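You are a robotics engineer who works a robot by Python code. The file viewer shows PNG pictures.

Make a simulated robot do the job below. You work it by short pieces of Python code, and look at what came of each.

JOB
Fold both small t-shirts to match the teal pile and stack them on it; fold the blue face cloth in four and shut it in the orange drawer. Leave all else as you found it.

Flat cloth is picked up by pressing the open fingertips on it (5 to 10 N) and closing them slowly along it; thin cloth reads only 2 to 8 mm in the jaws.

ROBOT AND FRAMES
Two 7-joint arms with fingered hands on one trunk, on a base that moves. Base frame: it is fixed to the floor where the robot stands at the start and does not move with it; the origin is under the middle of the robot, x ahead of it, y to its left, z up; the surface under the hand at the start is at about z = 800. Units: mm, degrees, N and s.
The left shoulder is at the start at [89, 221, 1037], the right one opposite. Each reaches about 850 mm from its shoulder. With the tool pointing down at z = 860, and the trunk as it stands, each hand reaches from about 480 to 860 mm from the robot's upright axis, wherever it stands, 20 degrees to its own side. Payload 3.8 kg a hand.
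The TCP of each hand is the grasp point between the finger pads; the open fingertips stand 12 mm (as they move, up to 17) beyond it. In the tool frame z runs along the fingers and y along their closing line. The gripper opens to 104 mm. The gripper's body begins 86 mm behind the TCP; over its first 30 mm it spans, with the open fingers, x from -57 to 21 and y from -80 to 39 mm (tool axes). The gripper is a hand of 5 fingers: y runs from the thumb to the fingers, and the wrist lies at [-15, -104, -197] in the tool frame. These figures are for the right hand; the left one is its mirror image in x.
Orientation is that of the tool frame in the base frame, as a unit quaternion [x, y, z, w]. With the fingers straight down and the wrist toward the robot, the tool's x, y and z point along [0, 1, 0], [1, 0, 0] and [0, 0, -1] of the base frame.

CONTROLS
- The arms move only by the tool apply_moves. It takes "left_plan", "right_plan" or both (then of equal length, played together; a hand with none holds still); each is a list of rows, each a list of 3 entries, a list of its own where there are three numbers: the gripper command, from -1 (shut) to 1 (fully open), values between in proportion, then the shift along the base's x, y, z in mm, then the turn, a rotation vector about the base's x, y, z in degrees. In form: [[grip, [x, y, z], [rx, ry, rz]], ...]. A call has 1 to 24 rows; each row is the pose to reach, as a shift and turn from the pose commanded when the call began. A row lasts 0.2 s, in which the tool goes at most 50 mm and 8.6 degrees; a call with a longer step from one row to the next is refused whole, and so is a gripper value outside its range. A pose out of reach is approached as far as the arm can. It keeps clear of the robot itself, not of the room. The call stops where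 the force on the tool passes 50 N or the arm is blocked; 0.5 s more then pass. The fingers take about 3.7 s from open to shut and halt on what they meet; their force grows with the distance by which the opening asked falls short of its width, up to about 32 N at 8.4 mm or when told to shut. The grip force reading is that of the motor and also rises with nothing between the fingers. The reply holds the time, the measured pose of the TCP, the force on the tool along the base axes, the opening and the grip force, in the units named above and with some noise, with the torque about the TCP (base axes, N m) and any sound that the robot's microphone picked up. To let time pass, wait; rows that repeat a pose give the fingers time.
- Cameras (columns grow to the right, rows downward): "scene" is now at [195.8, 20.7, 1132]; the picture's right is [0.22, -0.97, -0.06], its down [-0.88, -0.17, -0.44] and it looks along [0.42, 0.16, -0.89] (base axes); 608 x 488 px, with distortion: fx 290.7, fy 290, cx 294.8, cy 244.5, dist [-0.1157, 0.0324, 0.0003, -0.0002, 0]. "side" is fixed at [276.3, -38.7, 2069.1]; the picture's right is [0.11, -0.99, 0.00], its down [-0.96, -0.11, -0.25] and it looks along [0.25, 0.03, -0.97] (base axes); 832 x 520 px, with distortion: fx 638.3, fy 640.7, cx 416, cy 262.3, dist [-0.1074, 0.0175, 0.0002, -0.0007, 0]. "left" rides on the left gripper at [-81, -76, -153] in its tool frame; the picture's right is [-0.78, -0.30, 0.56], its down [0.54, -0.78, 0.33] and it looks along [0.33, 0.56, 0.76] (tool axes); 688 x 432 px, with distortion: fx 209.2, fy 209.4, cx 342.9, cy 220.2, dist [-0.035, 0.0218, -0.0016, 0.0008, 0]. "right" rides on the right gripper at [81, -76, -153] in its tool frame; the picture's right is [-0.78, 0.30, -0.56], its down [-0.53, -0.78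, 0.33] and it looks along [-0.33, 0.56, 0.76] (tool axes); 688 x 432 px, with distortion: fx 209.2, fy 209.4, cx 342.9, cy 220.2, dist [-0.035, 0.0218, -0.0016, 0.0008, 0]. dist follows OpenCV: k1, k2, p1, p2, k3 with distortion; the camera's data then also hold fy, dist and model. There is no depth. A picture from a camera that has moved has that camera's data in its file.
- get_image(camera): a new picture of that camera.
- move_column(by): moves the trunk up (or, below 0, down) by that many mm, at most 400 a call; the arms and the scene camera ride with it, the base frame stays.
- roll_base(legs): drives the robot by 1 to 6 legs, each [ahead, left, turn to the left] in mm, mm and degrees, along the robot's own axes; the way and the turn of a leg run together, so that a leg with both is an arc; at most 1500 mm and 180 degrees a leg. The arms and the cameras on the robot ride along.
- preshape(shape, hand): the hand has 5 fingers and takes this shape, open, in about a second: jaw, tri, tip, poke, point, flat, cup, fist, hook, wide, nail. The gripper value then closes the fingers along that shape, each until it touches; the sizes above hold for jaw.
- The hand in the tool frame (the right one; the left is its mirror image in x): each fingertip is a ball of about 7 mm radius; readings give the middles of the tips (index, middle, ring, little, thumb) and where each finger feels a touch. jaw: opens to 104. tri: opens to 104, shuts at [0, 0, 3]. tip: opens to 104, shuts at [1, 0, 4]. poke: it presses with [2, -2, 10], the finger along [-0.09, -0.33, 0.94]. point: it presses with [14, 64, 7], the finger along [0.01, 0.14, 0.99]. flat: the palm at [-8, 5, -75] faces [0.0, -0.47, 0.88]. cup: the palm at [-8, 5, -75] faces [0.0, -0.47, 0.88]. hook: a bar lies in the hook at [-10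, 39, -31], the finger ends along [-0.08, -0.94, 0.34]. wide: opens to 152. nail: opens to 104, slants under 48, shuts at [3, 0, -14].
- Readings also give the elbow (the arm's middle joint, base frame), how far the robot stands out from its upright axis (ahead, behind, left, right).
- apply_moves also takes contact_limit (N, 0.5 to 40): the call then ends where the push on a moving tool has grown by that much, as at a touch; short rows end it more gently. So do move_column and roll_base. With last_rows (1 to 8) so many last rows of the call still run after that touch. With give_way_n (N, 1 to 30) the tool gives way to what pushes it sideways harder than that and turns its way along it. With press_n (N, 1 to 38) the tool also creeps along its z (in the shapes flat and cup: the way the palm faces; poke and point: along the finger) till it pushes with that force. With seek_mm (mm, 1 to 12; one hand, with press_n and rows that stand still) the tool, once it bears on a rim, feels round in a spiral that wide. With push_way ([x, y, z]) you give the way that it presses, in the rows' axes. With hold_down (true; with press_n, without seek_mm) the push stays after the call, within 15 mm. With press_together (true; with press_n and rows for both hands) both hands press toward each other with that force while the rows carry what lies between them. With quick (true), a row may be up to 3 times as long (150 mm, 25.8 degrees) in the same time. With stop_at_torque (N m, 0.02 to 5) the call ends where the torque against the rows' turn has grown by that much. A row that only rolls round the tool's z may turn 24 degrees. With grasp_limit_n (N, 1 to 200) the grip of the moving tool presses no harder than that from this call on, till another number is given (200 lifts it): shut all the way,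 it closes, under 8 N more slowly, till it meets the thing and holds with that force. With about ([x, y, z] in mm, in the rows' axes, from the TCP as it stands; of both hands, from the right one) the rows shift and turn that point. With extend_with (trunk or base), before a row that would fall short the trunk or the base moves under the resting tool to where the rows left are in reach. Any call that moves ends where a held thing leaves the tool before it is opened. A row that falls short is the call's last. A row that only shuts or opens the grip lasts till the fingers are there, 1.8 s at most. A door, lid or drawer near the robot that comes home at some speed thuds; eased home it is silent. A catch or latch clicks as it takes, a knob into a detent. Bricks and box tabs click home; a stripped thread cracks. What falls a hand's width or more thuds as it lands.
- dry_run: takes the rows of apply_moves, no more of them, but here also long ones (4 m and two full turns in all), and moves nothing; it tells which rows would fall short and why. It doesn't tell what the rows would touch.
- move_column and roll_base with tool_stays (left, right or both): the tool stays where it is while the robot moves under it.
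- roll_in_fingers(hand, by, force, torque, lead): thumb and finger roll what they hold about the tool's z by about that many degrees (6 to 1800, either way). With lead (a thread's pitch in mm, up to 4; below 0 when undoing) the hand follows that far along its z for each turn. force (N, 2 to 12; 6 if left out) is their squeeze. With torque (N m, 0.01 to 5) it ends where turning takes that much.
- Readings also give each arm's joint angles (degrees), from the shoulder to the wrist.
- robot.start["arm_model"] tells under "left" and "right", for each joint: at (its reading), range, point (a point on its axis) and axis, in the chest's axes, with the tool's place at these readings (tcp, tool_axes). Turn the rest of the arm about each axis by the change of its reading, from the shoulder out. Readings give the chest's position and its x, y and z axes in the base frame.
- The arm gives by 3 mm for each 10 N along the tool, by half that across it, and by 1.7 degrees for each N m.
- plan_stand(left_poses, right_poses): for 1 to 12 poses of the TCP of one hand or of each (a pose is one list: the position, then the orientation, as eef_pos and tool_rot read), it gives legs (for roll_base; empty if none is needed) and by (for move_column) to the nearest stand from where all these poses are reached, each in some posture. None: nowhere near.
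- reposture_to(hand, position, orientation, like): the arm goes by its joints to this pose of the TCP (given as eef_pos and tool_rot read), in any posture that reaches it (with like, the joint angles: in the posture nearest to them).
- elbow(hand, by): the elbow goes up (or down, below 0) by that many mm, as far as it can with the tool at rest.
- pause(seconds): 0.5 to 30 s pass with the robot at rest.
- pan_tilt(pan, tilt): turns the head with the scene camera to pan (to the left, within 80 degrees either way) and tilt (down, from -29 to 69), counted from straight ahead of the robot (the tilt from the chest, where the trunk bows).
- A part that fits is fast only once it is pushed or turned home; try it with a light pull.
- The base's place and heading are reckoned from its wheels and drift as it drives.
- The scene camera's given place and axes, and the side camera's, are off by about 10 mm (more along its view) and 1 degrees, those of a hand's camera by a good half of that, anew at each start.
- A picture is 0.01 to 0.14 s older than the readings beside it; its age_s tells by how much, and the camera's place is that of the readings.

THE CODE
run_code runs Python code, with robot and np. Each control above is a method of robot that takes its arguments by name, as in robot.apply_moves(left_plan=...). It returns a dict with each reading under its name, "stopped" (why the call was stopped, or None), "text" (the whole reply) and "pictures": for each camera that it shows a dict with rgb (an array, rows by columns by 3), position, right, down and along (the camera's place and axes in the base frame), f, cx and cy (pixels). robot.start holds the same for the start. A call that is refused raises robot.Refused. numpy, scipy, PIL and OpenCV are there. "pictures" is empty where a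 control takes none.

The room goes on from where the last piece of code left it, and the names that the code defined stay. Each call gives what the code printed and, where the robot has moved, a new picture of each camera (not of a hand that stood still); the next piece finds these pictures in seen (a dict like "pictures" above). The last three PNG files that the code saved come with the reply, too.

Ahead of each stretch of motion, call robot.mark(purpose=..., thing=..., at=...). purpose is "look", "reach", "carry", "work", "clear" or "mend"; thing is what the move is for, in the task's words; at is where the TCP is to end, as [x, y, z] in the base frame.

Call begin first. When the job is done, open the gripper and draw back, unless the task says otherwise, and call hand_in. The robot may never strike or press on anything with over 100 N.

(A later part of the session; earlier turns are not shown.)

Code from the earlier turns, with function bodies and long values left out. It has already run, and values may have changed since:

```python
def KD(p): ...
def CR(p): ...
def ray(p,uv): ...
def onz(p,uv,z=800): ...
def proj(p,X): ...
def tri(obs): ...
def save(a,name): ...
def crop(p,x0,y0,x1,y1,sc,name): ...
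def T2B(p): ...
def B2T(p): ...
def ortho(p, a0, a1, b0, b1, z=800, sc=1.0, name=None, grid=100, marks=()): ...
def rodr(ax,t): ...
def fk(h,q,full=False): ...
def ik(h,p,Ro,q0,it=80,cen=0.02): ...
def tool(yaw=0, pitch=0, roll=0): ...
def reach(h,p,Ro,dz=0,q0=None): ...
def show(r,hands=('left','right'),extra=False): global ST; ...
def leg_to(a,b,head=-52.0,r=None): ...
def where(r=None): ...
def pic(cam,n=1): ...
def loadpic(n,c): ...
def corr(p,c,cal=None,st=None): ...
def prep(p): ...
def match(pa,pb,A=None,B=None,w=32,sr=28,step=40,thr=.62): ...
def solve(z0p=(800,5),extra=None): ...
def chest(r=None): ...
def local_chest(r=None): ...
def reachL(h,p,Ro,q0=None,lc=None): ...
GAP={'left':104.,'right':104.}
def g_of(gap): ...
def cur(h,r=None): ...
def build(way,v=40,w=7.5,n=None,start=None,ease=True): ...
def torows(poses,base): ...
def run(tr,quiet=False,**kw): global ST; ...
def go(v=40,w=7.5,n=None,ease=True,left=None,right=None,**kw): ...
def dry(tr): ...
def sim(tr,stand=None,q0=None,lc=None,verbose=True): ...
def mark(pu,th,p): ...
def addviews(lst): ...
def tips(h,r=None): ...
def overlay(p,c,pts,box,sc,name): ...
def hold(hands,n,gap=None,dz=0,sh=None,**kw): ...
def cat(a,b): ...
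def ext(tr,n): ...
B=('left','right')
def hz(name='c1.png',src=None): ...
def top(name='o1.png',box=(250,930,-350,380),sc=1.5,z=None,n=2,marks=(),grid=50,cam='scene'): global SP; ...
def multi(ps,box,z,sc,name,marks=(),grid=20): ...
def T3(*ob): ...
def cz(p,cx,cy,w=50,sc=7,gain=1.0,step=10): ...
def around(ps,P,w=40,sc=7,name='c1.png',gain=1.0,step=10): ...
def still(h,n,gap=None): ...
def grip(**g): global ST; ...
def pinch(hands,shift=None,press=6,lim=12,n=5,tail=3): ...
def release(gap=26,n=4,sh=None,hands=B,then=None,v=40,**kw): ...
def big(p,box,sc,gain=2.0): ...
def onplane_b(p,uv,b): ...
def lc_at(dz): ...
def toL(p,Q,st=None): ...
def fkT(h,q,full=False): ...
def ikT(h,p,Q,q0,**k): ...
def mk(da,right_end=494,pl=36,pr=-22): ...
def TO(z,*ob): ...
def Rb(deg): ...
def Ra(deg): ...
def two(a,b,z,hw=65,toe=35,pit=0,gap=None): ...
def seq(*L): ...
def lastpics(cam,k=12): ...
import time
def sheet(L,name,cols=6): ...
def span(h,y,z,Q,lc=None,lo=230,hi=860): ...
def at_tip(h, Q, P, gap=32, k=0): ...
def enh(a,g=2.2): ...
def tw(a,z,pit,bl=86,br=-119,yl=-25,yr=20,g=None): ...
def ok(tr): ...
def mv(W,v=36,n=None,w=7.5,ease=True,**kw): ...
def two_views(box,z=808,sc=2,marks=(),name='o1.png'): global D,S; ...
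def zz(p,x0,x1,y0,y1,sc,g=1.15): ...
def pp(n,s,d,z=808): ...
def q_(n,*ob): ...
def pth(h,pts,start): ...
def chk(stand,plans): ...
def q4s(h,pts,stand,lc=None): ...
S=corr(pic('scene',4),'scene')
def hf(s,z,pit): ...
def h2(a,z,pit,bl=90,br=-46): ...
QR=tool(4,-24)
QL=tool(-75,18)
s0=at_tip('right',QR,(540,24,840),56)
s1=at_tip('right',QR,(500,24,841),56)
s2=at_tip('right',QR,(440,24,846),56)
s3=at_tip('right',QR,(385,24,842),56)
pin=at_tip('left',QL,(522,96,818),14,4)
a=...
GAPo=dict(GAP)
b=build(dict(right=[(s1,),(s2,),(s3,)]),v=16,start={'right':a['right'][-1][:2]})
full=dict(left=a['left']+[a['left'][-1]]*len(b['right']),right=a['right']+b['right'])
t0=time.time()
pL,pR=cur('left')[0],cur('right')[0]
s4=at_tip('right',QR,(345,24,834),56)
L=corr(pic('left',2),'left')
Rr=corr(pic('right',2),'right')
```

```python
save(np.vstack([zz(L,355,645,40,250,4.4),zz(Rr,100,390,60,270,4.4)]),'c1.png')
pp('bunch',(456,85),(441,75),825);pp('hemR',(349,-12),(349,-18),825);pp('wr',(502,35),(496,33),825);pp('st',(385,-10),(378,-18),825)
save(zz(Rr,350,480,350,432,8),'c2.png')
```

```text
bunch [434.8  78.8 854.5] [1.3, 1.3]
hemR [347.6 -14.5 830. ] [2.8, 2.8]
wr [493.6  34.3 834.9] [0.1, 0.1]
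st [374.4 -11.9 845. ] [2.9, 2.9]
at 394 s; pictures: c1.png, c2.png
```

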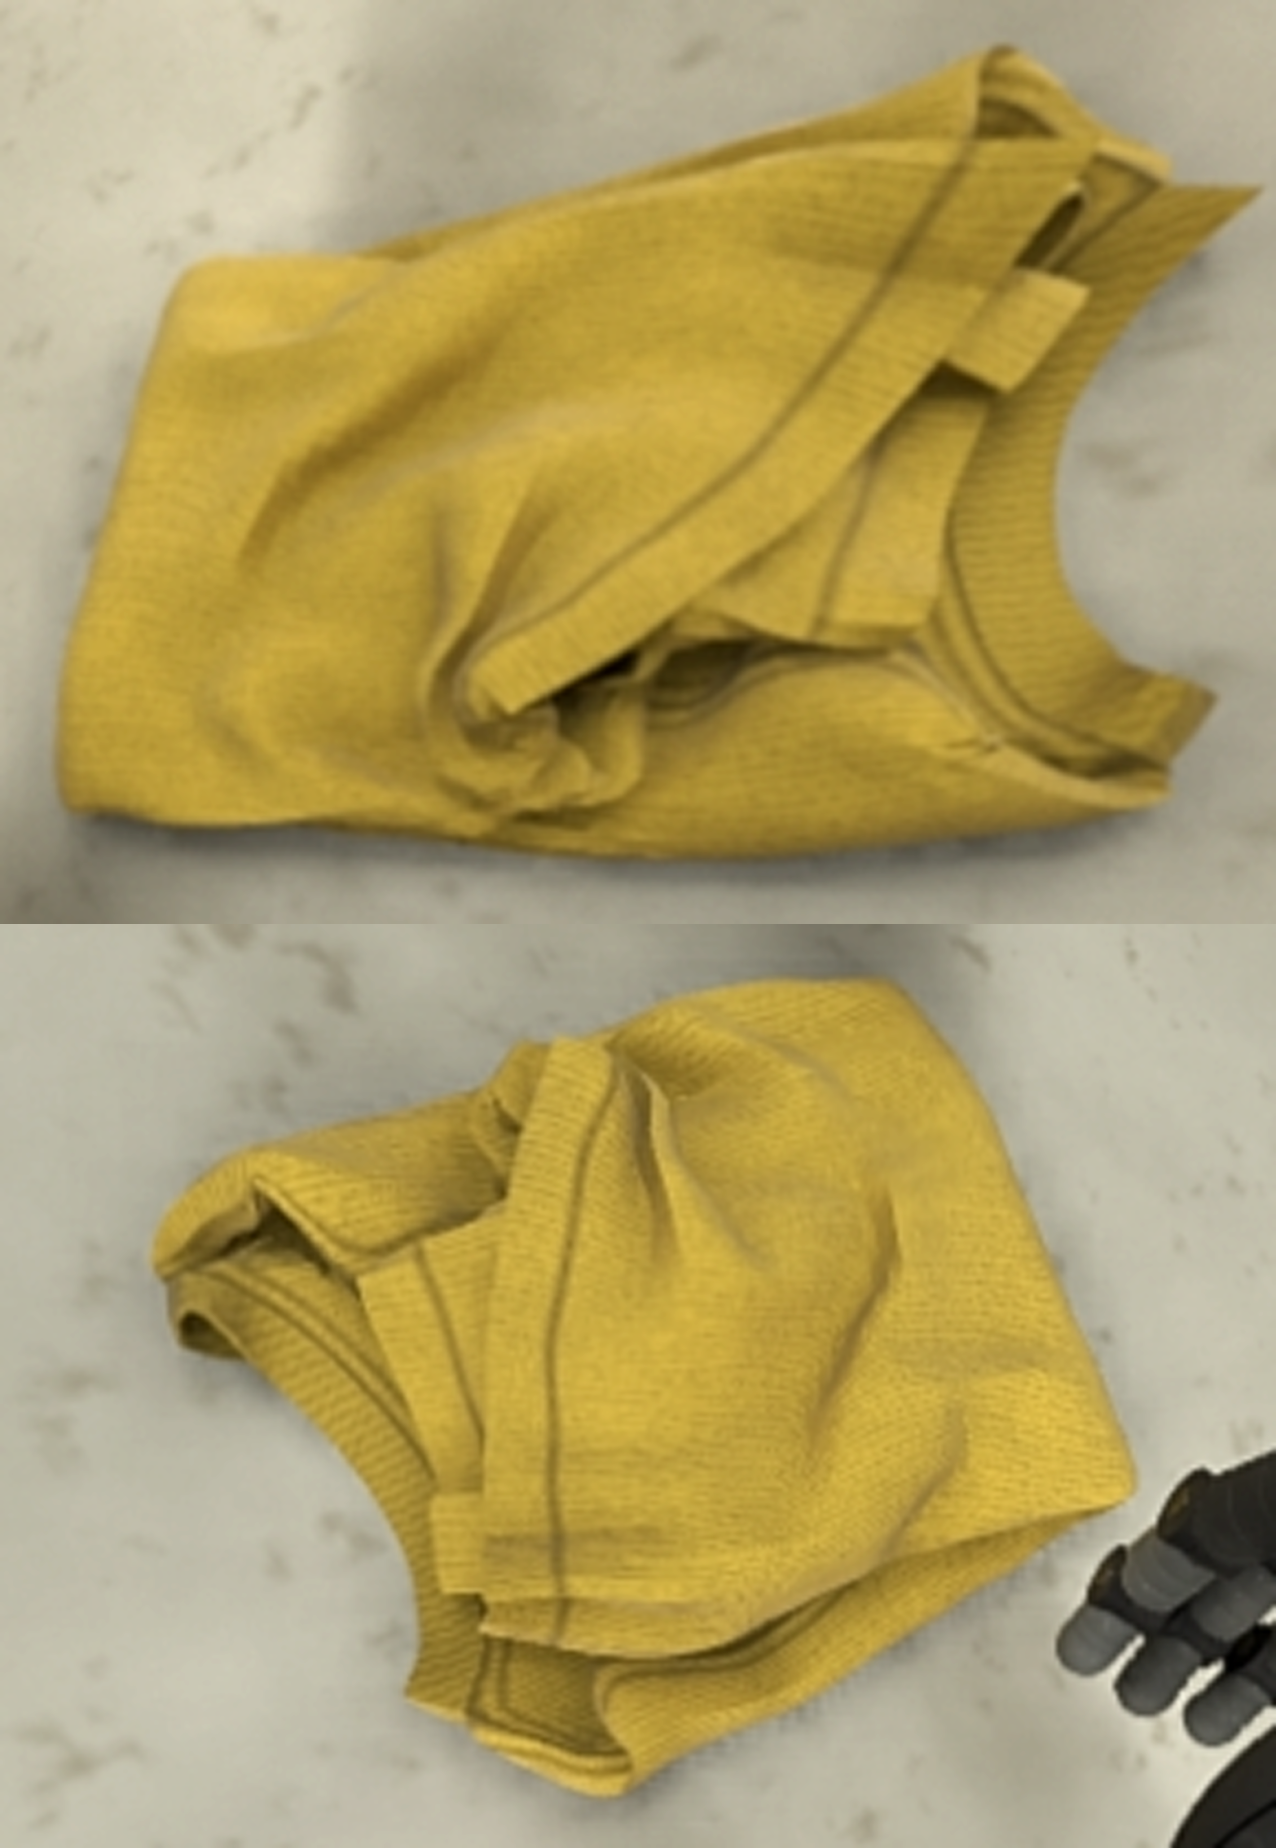

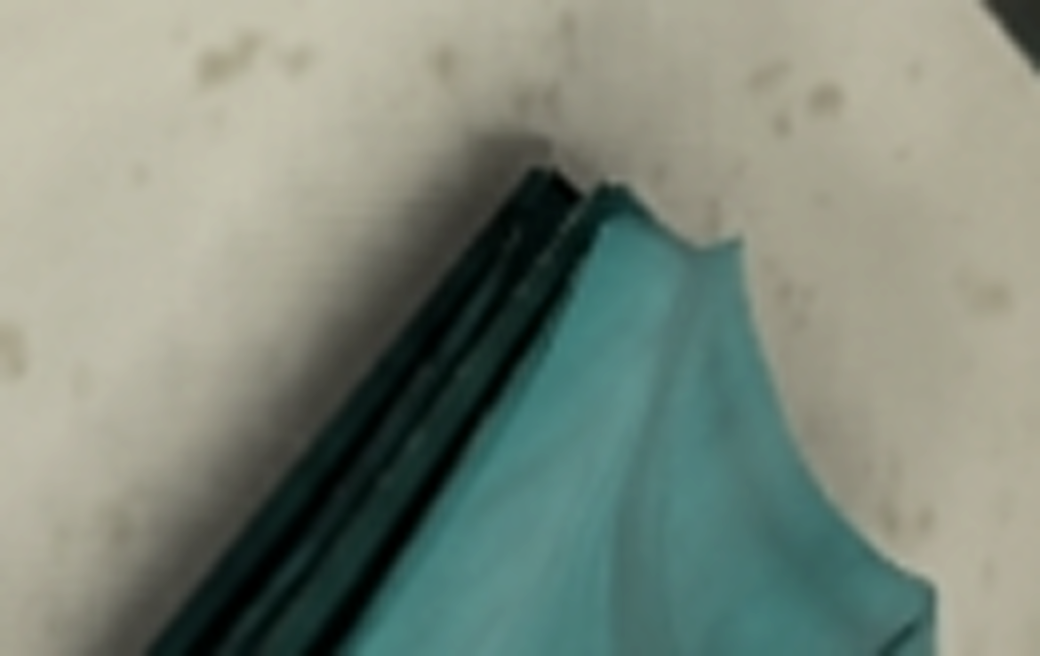

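```python
t0=time.time()
QL=tool(-8,-22)
s0=at_tip('left',QL,(472,64,843),50);s1=at_tip('left',QL,(425,66,839),50);s2=at_tip('left',QL,(365,66,834),50)
a=build(dict(left=[(s0+[15,20,40],tool(-18,-18),50),(s0,QL,50)],right=[([470,-125,915],tool(35,-20),50),([490,-130,912],tool(35,-22),50)]),v=30)
GAPo=dict(GAP);GAP.update(left=50,right=50)
b=build(dict(left=[(s1,),(s2,)]),v=16,start={'left':a['left'][-1][:2]})
c=build(dict(left=[(s2+[0,6,38],),([450,140,912],tool(-35,-22))]),v=32,start={'left':b['left'][-1][:2]});GAP.update(GAPo)
Lf=a['left']+b['left']+c['left'];tr=dict(left=Lf,right=a['right']+[a['right'][-1]]*(len(Lf)-len(a['right'])))
if ok(tr):
    mark('work','yellow t-shirt',s2);r=run(tr)
print(time.time()-t0);two_views((280,620,-130,170),sc=2.6,z=825)
```

```text
t 399.0 stopped None
left T [449.5 139.4 912.8] y [0.76, -0.53, -0.37] z [-0.31, 0.21, -0.93] F [-0.4 -0.4  0.2] gap 49.0 gf 0.1 q [70.2, 47.6, -62.2, 111.2, 69.8, -88.6, 21.9] elb [ 242.4  422.4 1070.1]
right T [ 489.9 -129.8  912.2] y [0.76, 0.53, -0.37] z [-0.31, -0.21, -0.93] F [ 0.6 -0.6 -0.6] gap 51.0 gf 0.1 q [77.3, 43.6, -68.8, 100.9, 72.3, -85.0, 18.3] elb [ 263.8 -400.  1087.9]
  | left joints allow a turn about the tool's z of: [140.0, -170.0]
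  | right joints allow a turn about the tool's z of: [150.0, -100.0]
21.436776399612427
at 399 s; pictures: scene, right, left, side, o1.png
```

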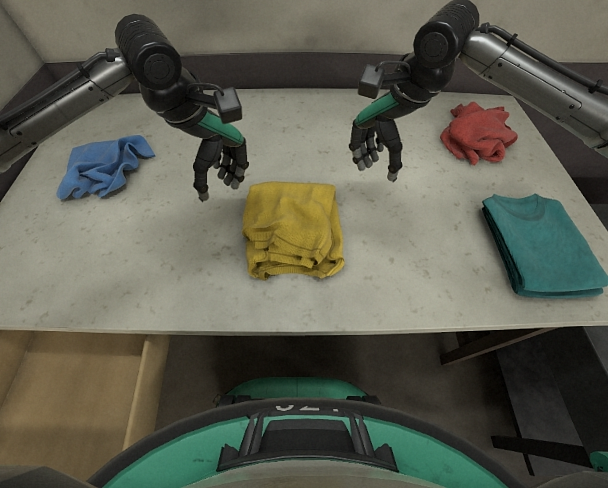

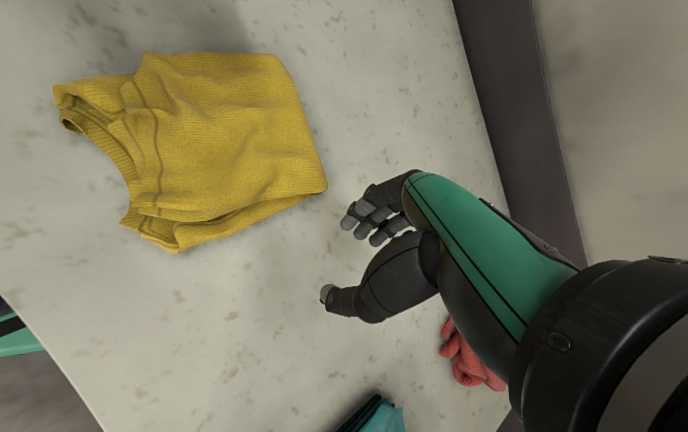

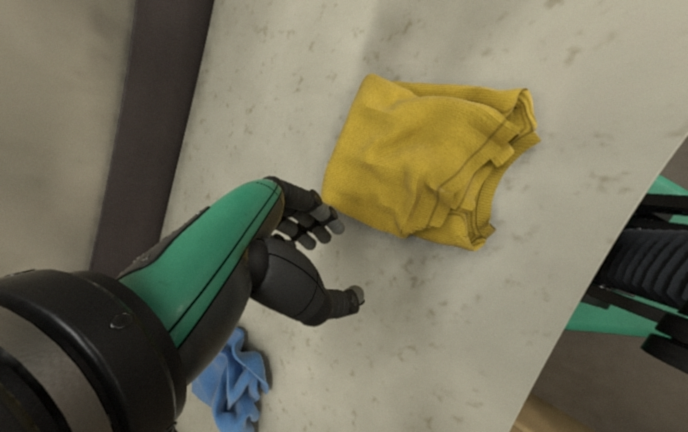

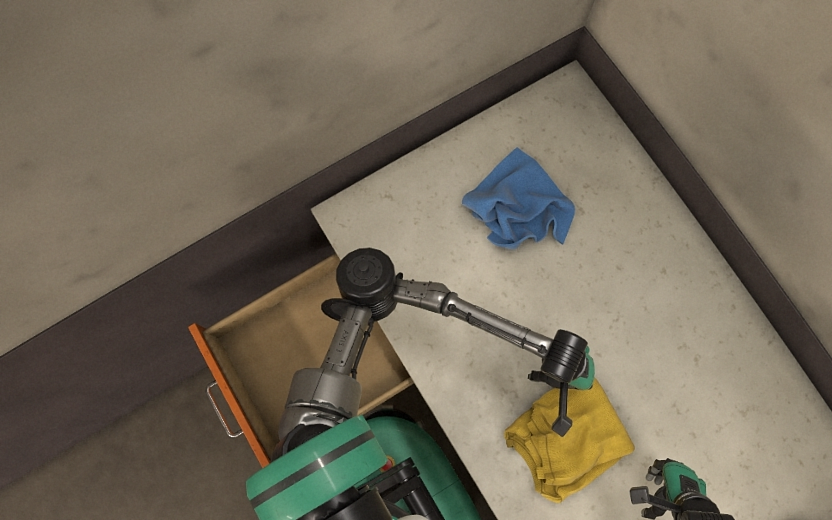

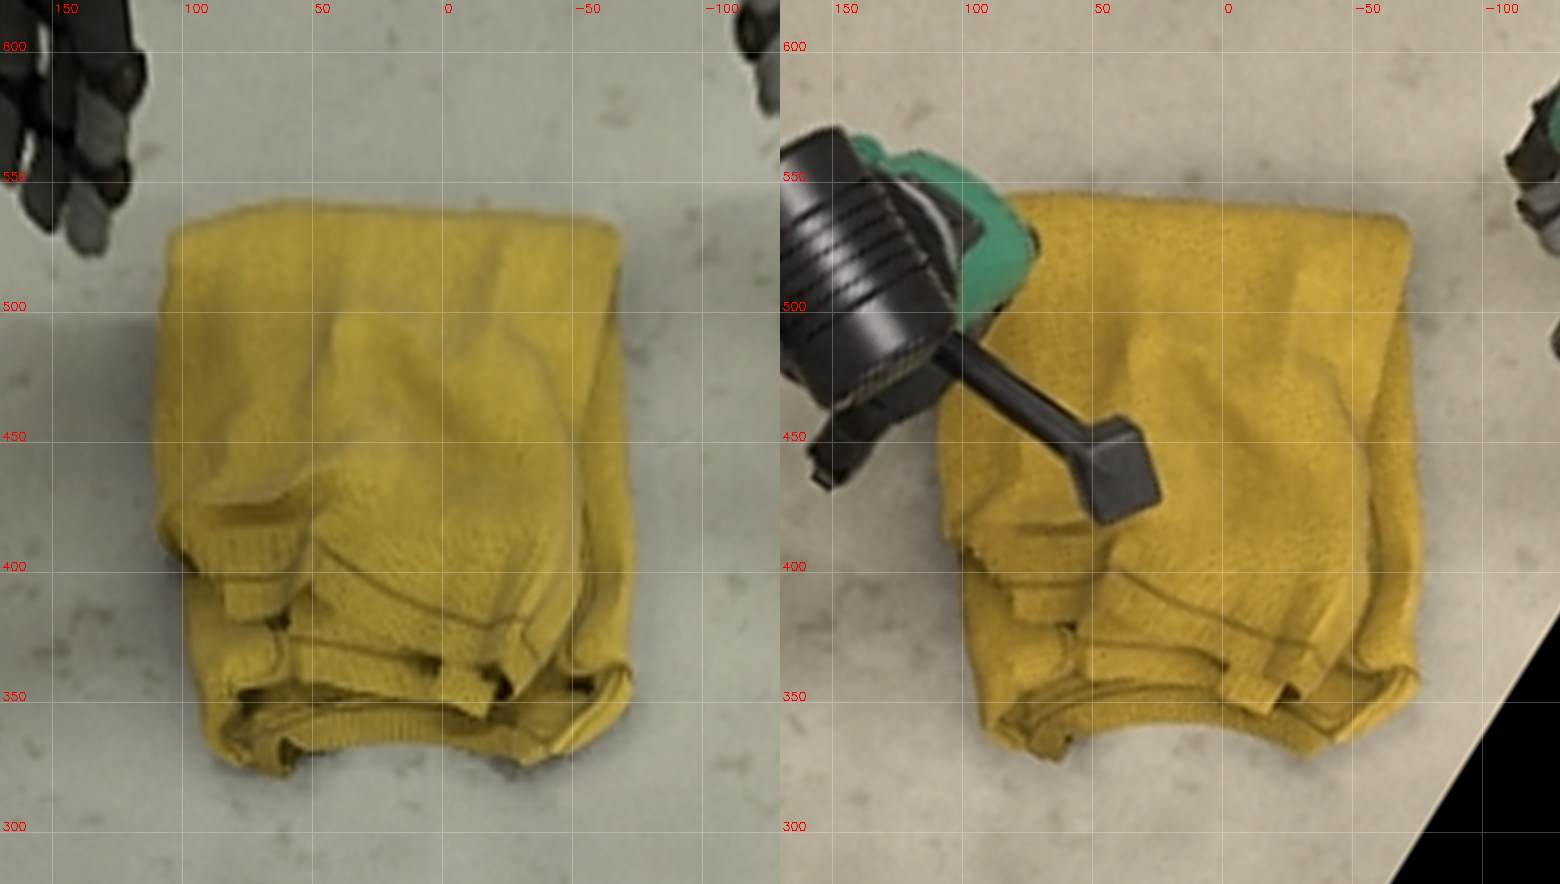

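```python
t0=time.time()
def fe(a,z,pit,g=None,bl=82,br=-46,da=3,toe=30): return dict(left=([a+da,bl,z],Rb(pit)@tool(-toe),g),right=([a-da,br,z],Rb(pit)@tool(toe),g))
a=build(seq(fe(532,872,-16,45,92,-58),fe(531,824,-15,44)),v=30)
GAPo=dict(GAP)
b=build(seq(fe(516,820,-30),fe(505,900,-20),fe(450,1060,10)),start={h:a[h][-1][:2] for h in B});sim(cat(a,b))
if ok(cat(a,b)):
    mark('reach','yellow t-shirt',(534,82,821));r=run(a);print(tips('left'),tips('right'));hz()
print(time.time()-t0)
```

```text
left bad [] of 16 elbow min 1057 margin 13 q [ 94.  55. -71. 131.  64. -74.  45.]
right bad [] of 16 elbow min 1056 margin 14 q [ 98.  50. -75. 130.  62. -76.  50.]
t 400.7 stopped None
left T [534.4  81.9 823.3] y [0.84, -0.5, -0.22] z [-0.25, 0.01, -0.97] F [-0.2 -0.6  0.3] gap 44.2 gf 0.2 q [63.1, 34.6, -63.4, 89.4, 61.2, -69.6, 19.2] elb [ 261.8  367.8 1024.1]
right T [527.8 -46.1 823.9] y [0.84, 0.5, -0.22] z [-0.26, 0.0, -0.97] F [ 0.5 -0.3 -0.2] gap 44.8 gf 0.0 q [67.7, 32.7, -70.2, 89.3, 62.5, -67.3, 24.7] elb [ 274.7 -353.1 1037. ]
  | left joints allow a turn about the tool's z of: [80.0, -130.0]
  | right joints allow a turn about the tool's z of: [130.0, -80.0]
[[554.7  62.1 813.7]
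 [562.9  76.7 811.3]
 [573.2  91.2 812. ]
 [585.  102.6 822.6]
 [508.7  97.3 826.9]] [[547.7 -27.3 814.9]
 [556.4 -41.5 812. ]
 [566.1 -55.4 813.9]
 [578.6 -66.7 822.3]
 [501.3 -60.7 828. ]]
8.977692365646362
at 401 s; pictures: scene, right, left, side, c1.png
```

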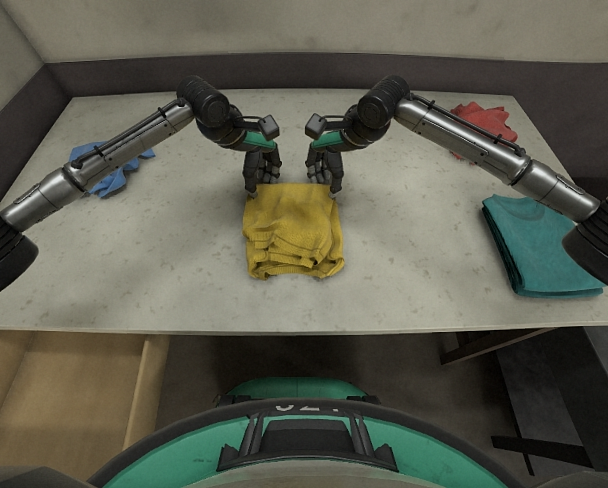

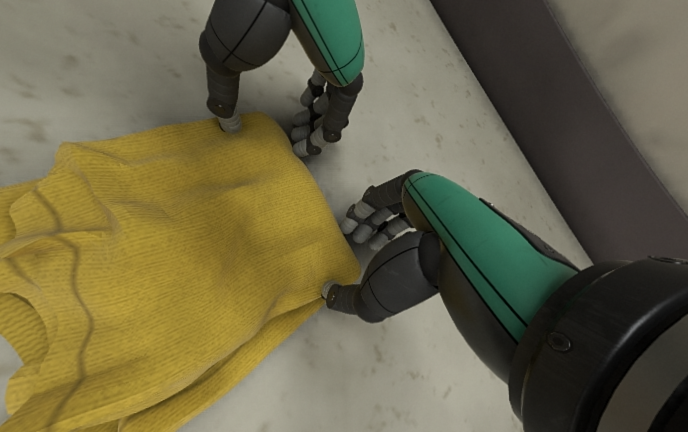

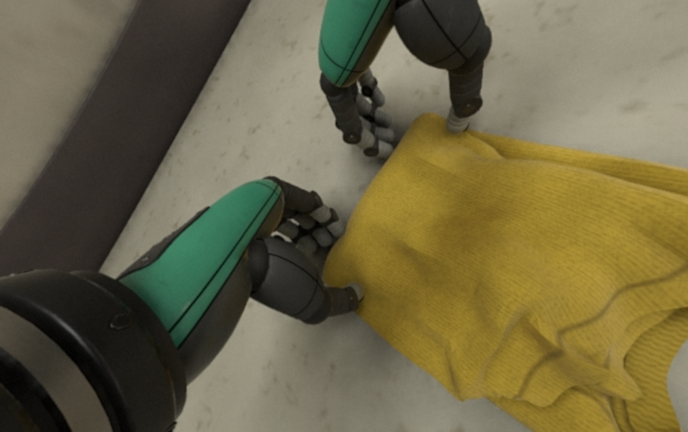

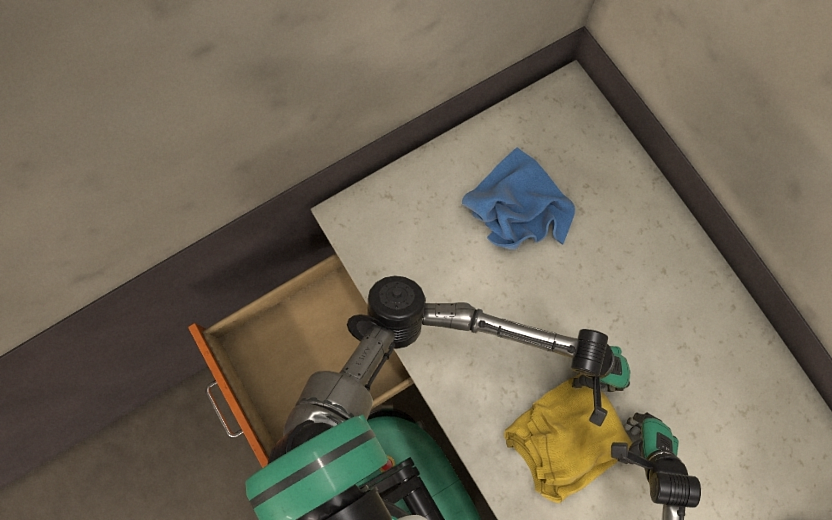

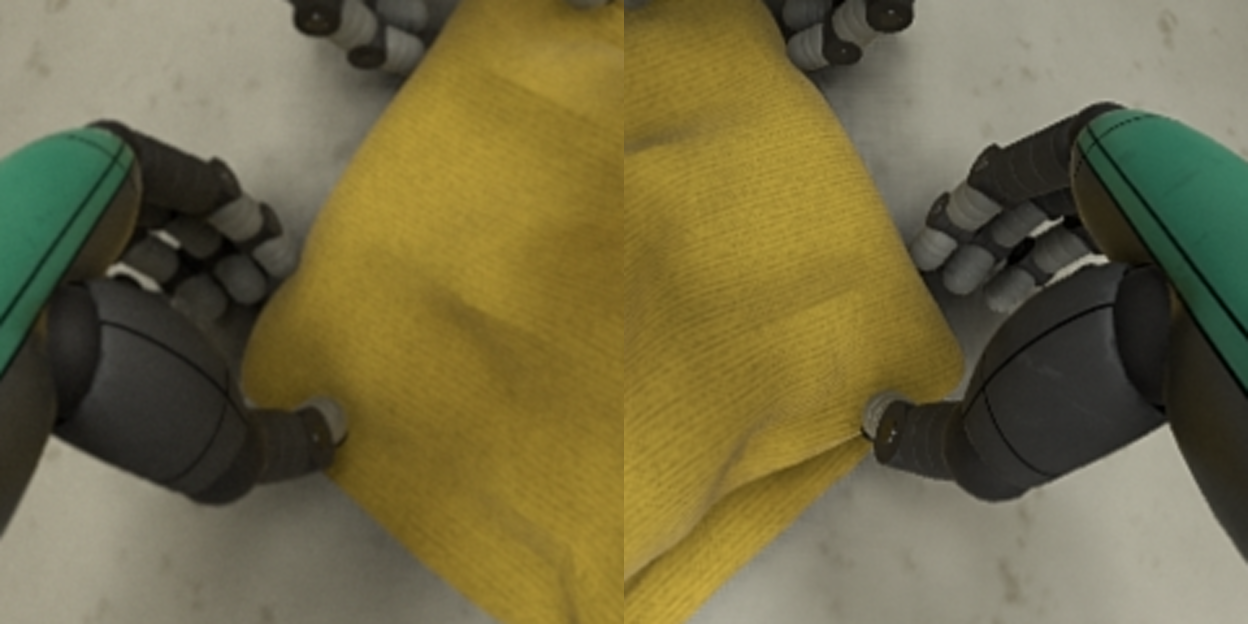

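```python
t0=time.time()
mark('carry','yellow t-shirt',(306,-462,864))
r=mv(seq(fe(531,819,-10,44,81,-44)),n=2,ease=False,quiet=True)
r=run(hold(B,2),press_n=4,quiet=True);print([cur(h)[0] for h in B])
W={h:[(cur(h)[0]+[-15,s*4,0],Rb(-22)@tool(-s*30),0)] for h,s in(('left',1),('right',-1))}
tr=ext(build(W,n=7,ease=False),3)
r=run(tr,press_n=4,grasp_limit_n=16);print(tips('left'),tips('right'));hz();print(time.time()-t0)
```

```text
[array([533.5,  80.8, 817.5]), array([527.2, -44.3, 816. ])]
t 405.0 stopped None
left T [518.3  83.7 816.4] y [0.8, -0.5, -0.32] z [-0.37, -0.01, -0.93] F [ 0.5 -2.8  3.7] gap 12.0 gf 16.4 q [63.7, 33.9, -63.9, 86.4, 67.2, -72.9, 18.0] elb [ 265.1  365.2 1024.9]
right T [512.  -47.2 813.8] y [0.8, 0.5, -0.32] z [-0.37, -0.0, -0.93] F [1.8 1.3 2.5] gap 11.5 gf 16.2 q [67.2, 31.2, -69.6, 86.1, 67.4, -71.0, 22.7] elb [ 276.8 -345.8 1031.9]
  | left_mean force: [-1.45, -2.27, 3.74]
  | left_touch: [-, [15.2, 16.4, 8.7], -, -, -]
  | right_mean force: [2.37, -0.64, 3.17]
  | right_touch: [-, [-15.4, 16.8, 7.9], -, -, -]
  | left joints allow a turn about the tool's z of: [80.0, -120.0]
  | right joints allow a turn about the tool's z of: [120.0, -80.0]
[[525.3  72.1 809.4]
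 [532.8  87.2 808.3]
 [537.3 103.7 808.5]
 [550.3 115.2 816.5]
 [512.   84.7 819.4]] [[517.5 -35.4 806.7]
 [525.7 -50.  804.5]
 [530.8 -66.7 805.9]
 [544.  -78.7 813.7]
 [506.2 -48.2 815.9]]
52.02189660072327
at 405 s; pictures: scene, right, left, side, c1.png
```

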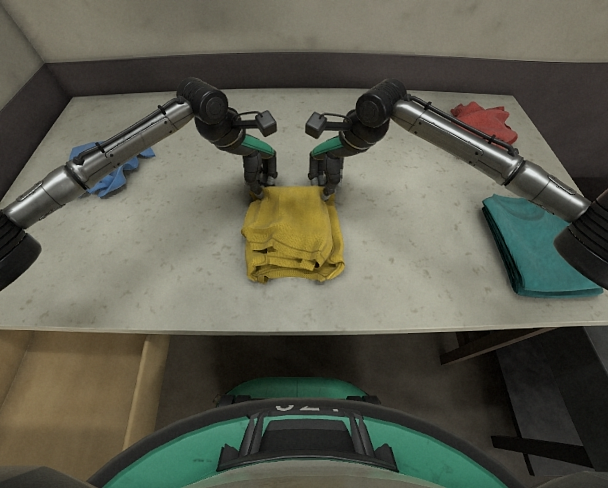

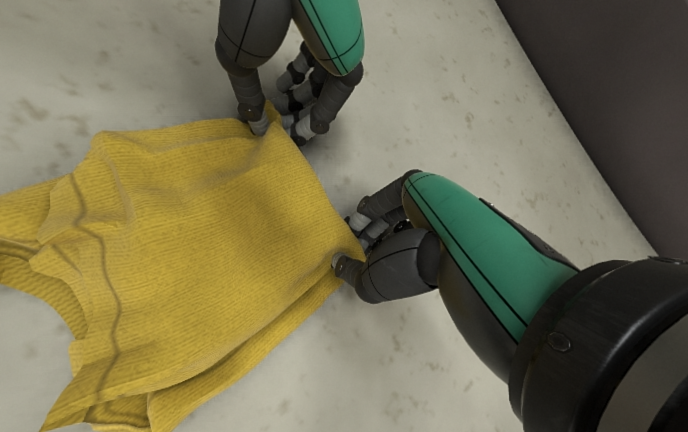

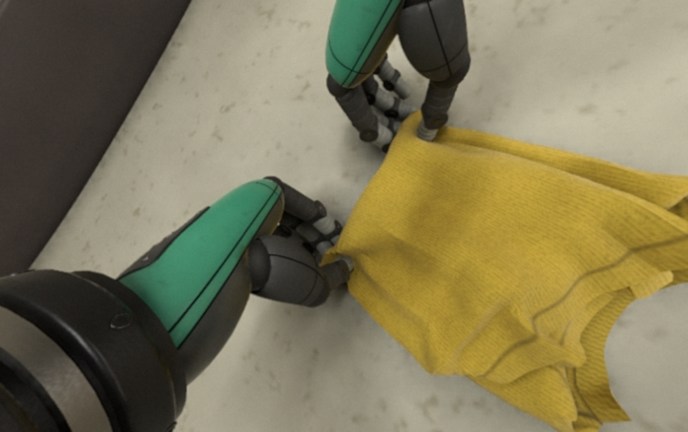

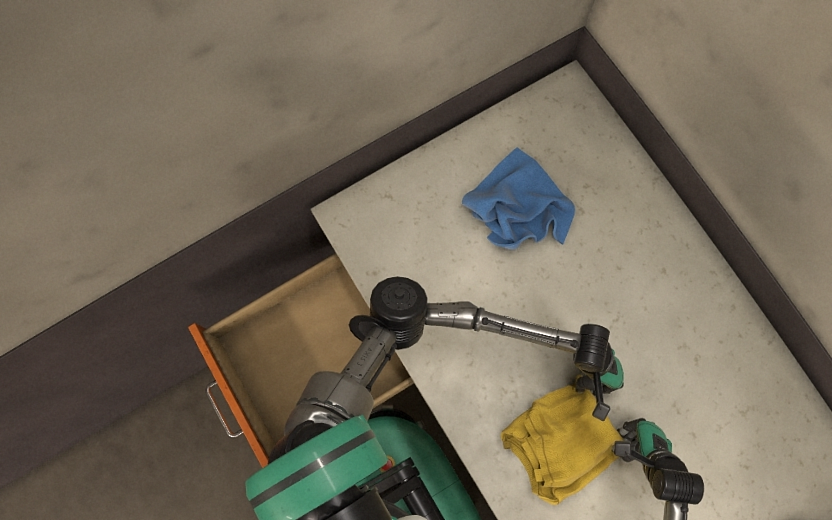

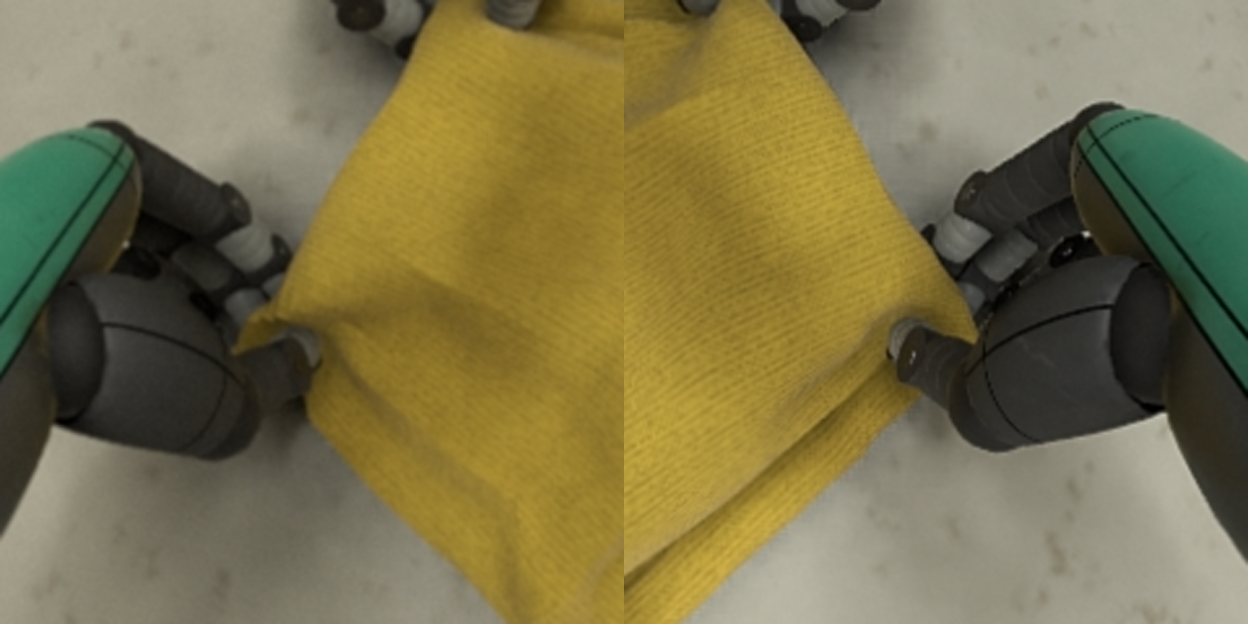

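```python
t0=time.time()
def fe(a,z,pit,g=None,bl=83.5,br=-47,da=0,toe=30): return dict(left=([a+da,bl,z],Rb(pit)@tool(-toe),g),right=([a-da,br,z],Rb(pit)@tool(toe),g))
r=mv(seq(fe(513,850,-24,da=3)),n=5)
if r and not r['stopped'] and min(r['left_finger_gap'],r['right_finger_gap'])>2:
    r=mv(seq(fe(490,930,-18,da=2),fe(455,1010,0),fe(440,1080,20)),v=28)
print(time.time()-t0)
```

```text
t 406.8 stopped None
left T [515.8  84.1 848.9] y [0.79, -0.5, -0.36] z [-0.41, -0.0, -0.91] F [-0.5 -2.7  0.3] gap 5.6 gf 15.9 q [66.5, 33.5, -62.3, 86.7, 70.1, -78.6, 19.3] elb [ 272.5  363.5 1035.9]
right T [509.9 -46.6 847.8] y [0.79, 0.5, -0.35] z [-0.41, 0.0, -0.91] F [ 0.5  1.3 -1. ] gap 6.7 gf 13.8 q [69.7, 31.0, -67.6, 86.8, 70.7, -76.2, 23.3] elb [ 282.5 -345.  1043.9]
  | left joints allow a turn about the tool's z of: [80.0, -120.0]
  | right joints allow a turn about the tool's z of: [120.0, -80.0]
t 409.5 stopped None
left T [ 439.6   83.7 1080.4] y [0.81, -0.5, 0.29] z [0.34, -0.0, -0.94] F [-0.8 -1.9 -0.8] gap 4.8 gf 16.0 q [75.6, 52.6, -50.8, 139.2, 50.9, -83.3, 42.5] elb [ 232.3  441.9 1102. ]
right T [ 440.2  -47.5 1080.1] y [0.82, 0.49, 0.3] z [0.34, -0.0, -0.94] F [-0.5  2.3 -0.5] gap 3.4 gf 8.2 q [82.9, 47.3, -59.2, 137.1, 48.5, -84.8, 48.1] elb [ 256.2 -415.9 1117. ]
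  | left joints allow a turn about the tool's z of: [220.0, -110.0]
  | right joints allow a turn about the tool's z of: [110.0, -220.0]
45.38709115982056
at 410 s; pictures: scene, right, left, side
```

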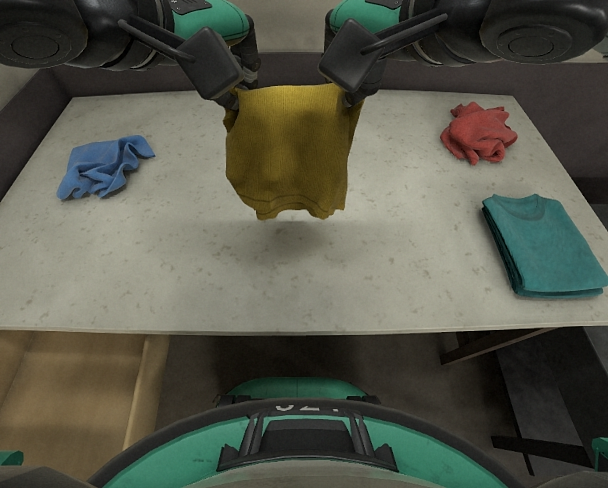

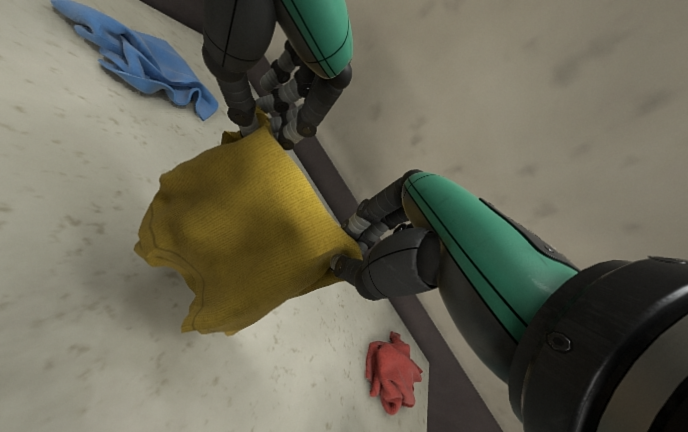

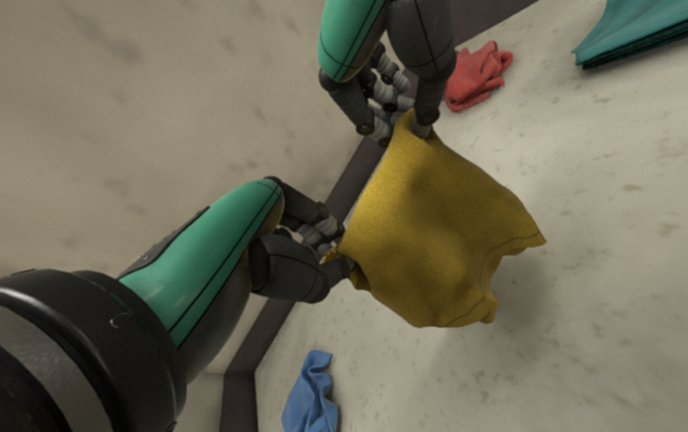

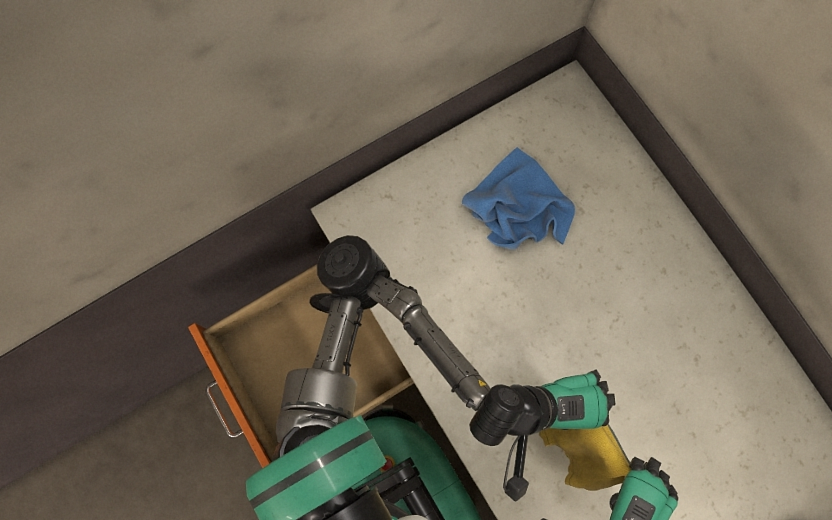

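```python
def pl_(a,z,pit,g=None,c=-460,hw=63.5,toe=30): return dict(left=([a,c+hw,z],Rb(pit)@tool(-toe),g),right=([a,c-hw,z],Rb(pit)@tool(toe),g))
for st in ((-125,-420,0),(-160,-420,0),(-190,-420,0)):
  for pf in (42,52):
    W=seq(pl_(400,1080,30),pl_(500,1055,55),pl_(440,1010,55),pl_(370,930,55),pl_(325,880,pf+3),pl_(308,857,pf),pl_(265,868,pf))
    start={h:(cur(h)[0]+[st[0]+6,st[1]-2,0],cur(h)[1]) for h in B}
    print(st,pf);sim(build(W,v=25,start=start),stand=st)
```

```text
(-125, -420, 0) 42
left bad [] of 25 elbow min 921 margin 6 q [ 11.  41. -60. 138. -43. -58.  47.]
right bad [] of 25 elbow min 1001 margin 1 q [ 15.  65. -61. 143. -43. -54.  66.]
(-125, -420, 0) 52
left bad [] of 25 elbow min 922 margin 6 q [  9.  42. -63. 134. -62. -55.  57.]
right bad [] of 25 elbow min 987 margin 5 q [ 10.  63. -62. 139. -64. -53.  74.]
(-160, -420, 0) 42
left bad [] of 26 elbow min 926 margin 6 q [ 18.  41. -60. 134. -37. -58.  47.]
right bad [] of 26 elbow min 999 margin 5 q [ 22.  62. -61. 139. -36. -52.  64.]
(-160, -420, 0) 52
left bad [] of 26 elbow min 922 margin 6 q [ 14.  41. -62. 130. -56. -53.  57.]
right bad [] of 26 elbow min 981 margin 8 q [ 15.  60. -60. 135. -58. -50.  73.]
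(-190, -420, 0) 42
left bad [] of 27 elbow min 933 margin 6 q [ 25.  41. -62. 130. -32. -57.  49.]
right bad [] of 27 elbow min 997 margin 8 q [ 27.  60. -62. 135. -32. -49.  63.]
(-190, -420, 0) 52
left bad [] of 27 elbow min 925 margin 6 q [ 20.  40. -62. 126. -52. -52.  58.]
right bad [] of 27 elbow min 977 margin 8 q [ 19.  58. -60. 131. -53. -48.  72.]
at 410 s; pictures: none, as the robot has not moved
```

```python
t0=time.time()
mark('carry','yellow t-shirt',(500,-460,1060))
r=mv(seq(fe(500,1092,30,bl=72,br=-55)),v=24)
if r and not r['stopped']:
    r=robot.roll_base(legs=[leg_to(-150,-400)]);show(r);print(where())
print(time.time()-t0)
S=corr(pic('scene',2),'scene');ortho(S,230,700,-680,-250,z=835,sc=2,name='o1.png',grid=50)
```

```text
t 412.5 stopped None
left T [ 500.1   72.5 1091.2] y [0.75, -0.5, 0.43] z [0.5, 0.0, -0.87] F [-1.2 -0.9 -0.7] gap 4.2 gf 15.8 q [75.9, 49.3, -55.5, 132.6, 37.5, -75.4, 39.5] elb [ 244.4  429.5 1095. ]
right T [ 499.7  -55.  1092. ] y [0.75, 0.5, 0.43] z [0.5, 0.0, -0.87] F [-0.8  1.8 -0.3] gap 1.1 gf 7.5 q [80.8, 48.6, -60.5, 131.8, 37.8, -74.9, 42.8] elb [ 251.6 -420.1 1109. ]
  | left joints allow a turn about the tool's z of: [220.0, -50.0]
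  | right joints allow a turn about the tool's z of: [50.0, -220.0]
t 416.4 stopped None
left T [ 354.2 -323.4 1091.1] y [0.75, -0.5, 0.43] z [0.5, 0.0, -0.87] F [-1.  -1.  -0.6] gap 4.2 gf 16.1 q [75.8, 49.3, -55.5, 132.6, 37.5, -75.3, 39.5] elb [  97.7   34.1 1095.1]
right T [ 353.4 -450.9 1091.9] y [0.75, 0.5, 0.43] z [0.5, 0.0, -0.87] F [-0.5  1.9 -0.6] gap 0.0 gf 7.2 q [80.7, 48.6, -60.5, 131.9, 37.7, -74.9, 42.8] elb [ 105.1 -815.7 1109. ]
[-151.6 -389.1    0.1]
56.68596863746643
at 417 s; pictures: scene, right, left, side, o1.png
```

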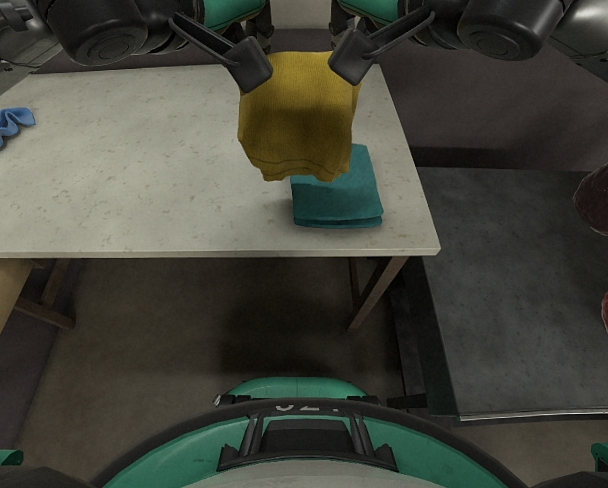

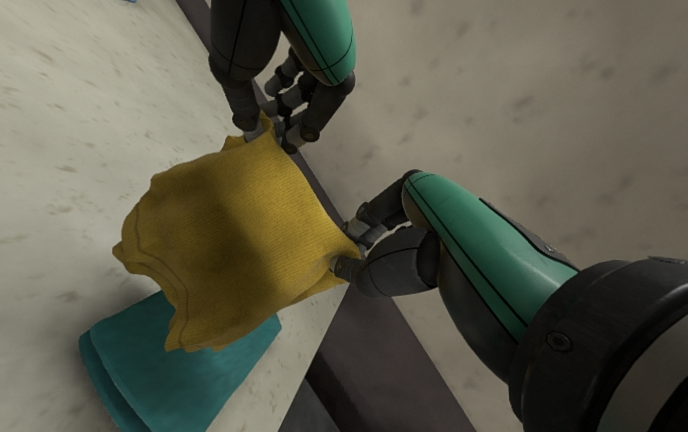

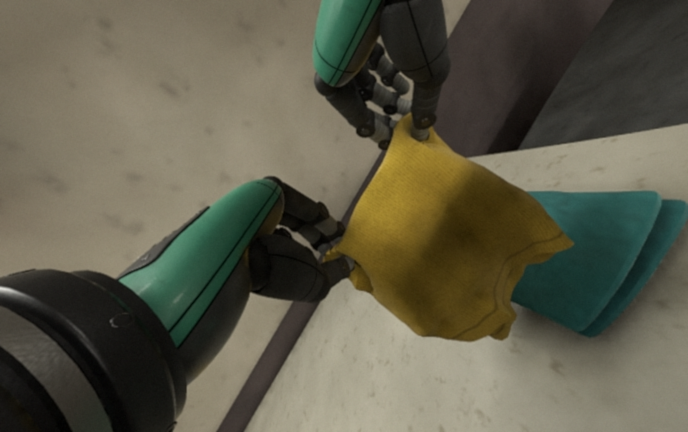

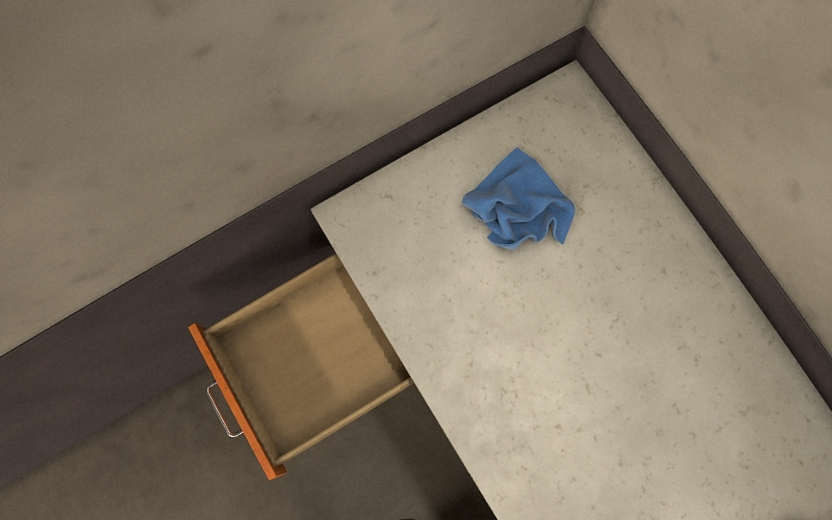

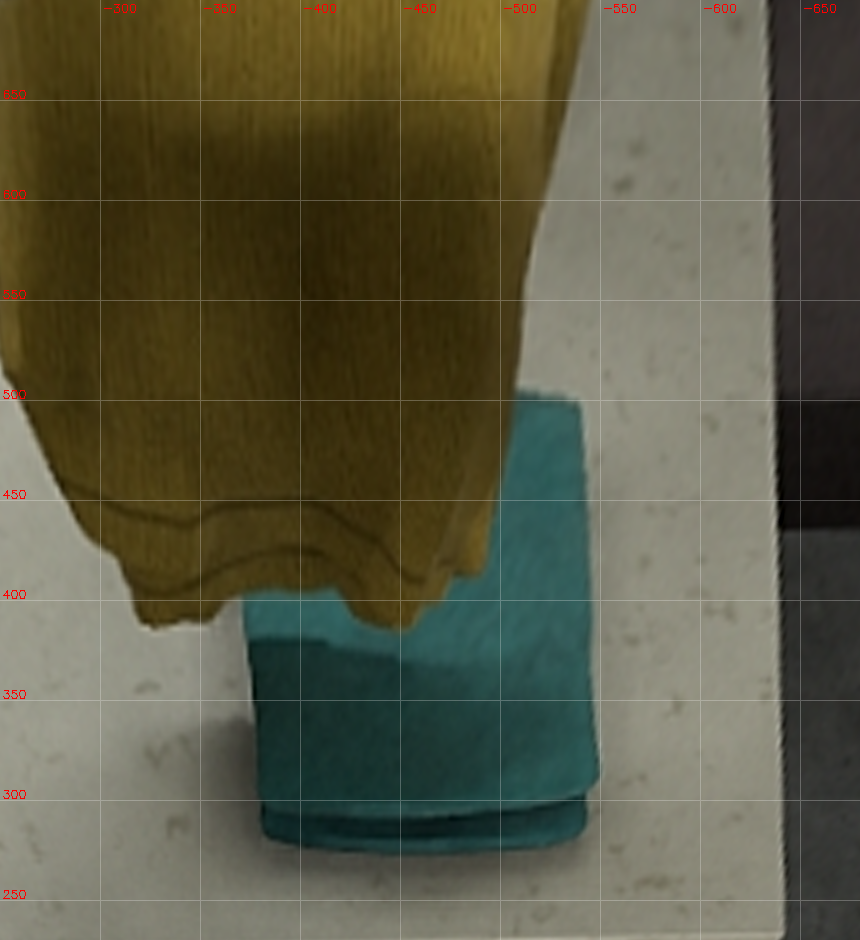

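```python
t0=time.time()
r=mv(seq(pl_(430,1092,42,c=-430,hw=63),pl_(500,1068,56,c=-454,hw=62.5)),v=26)
print(time.time()-t0)
S,L,Rr=[corr(seen_[c] if 0 else pic(c,1),c) for c in ('scene','left','right')]
save(np.hstack([zz(S,260,420,20,200,4),zz(L,300,540,110,380,180*4/270),zz(Rr,140,380,110,380,180*4/270)]),'c1.png')
```

```text
t 419.0 stopped None
left T [ 499.9 -391.1 1067.7] y [0.48, -0.5, 0.72] z [0.83, 0.0, -0.56] F [-1.5 -0.3 -1.2] gap 4.2 gf 16.0 q [69.0, 31.2, -65.7, 105.4, -9.0, -50.5, 46.6] elb [ 134.9  -43.2 1041.1]
right T [ 500.4 -516.1 1067.8] y [0.48, 0.5, 0.72] z [0.83, 0.0, -0.56] F [-1.3  1.5  0.1] gap 0.0 gf 7.0 q [64.9, 51.5, -59.9, 112.1, -2.0, -37.6, 47.1] elb [  75.5 -825.5 1060. ]
  | left joints allow a turn about the tool's z of: [230.0, -170.0]
  | right joints allow a turn about the tool's z of: [190.0, -40.0]
24.281877040863037
at 420 s; pictures: scene, right, left, side, c1.png
```

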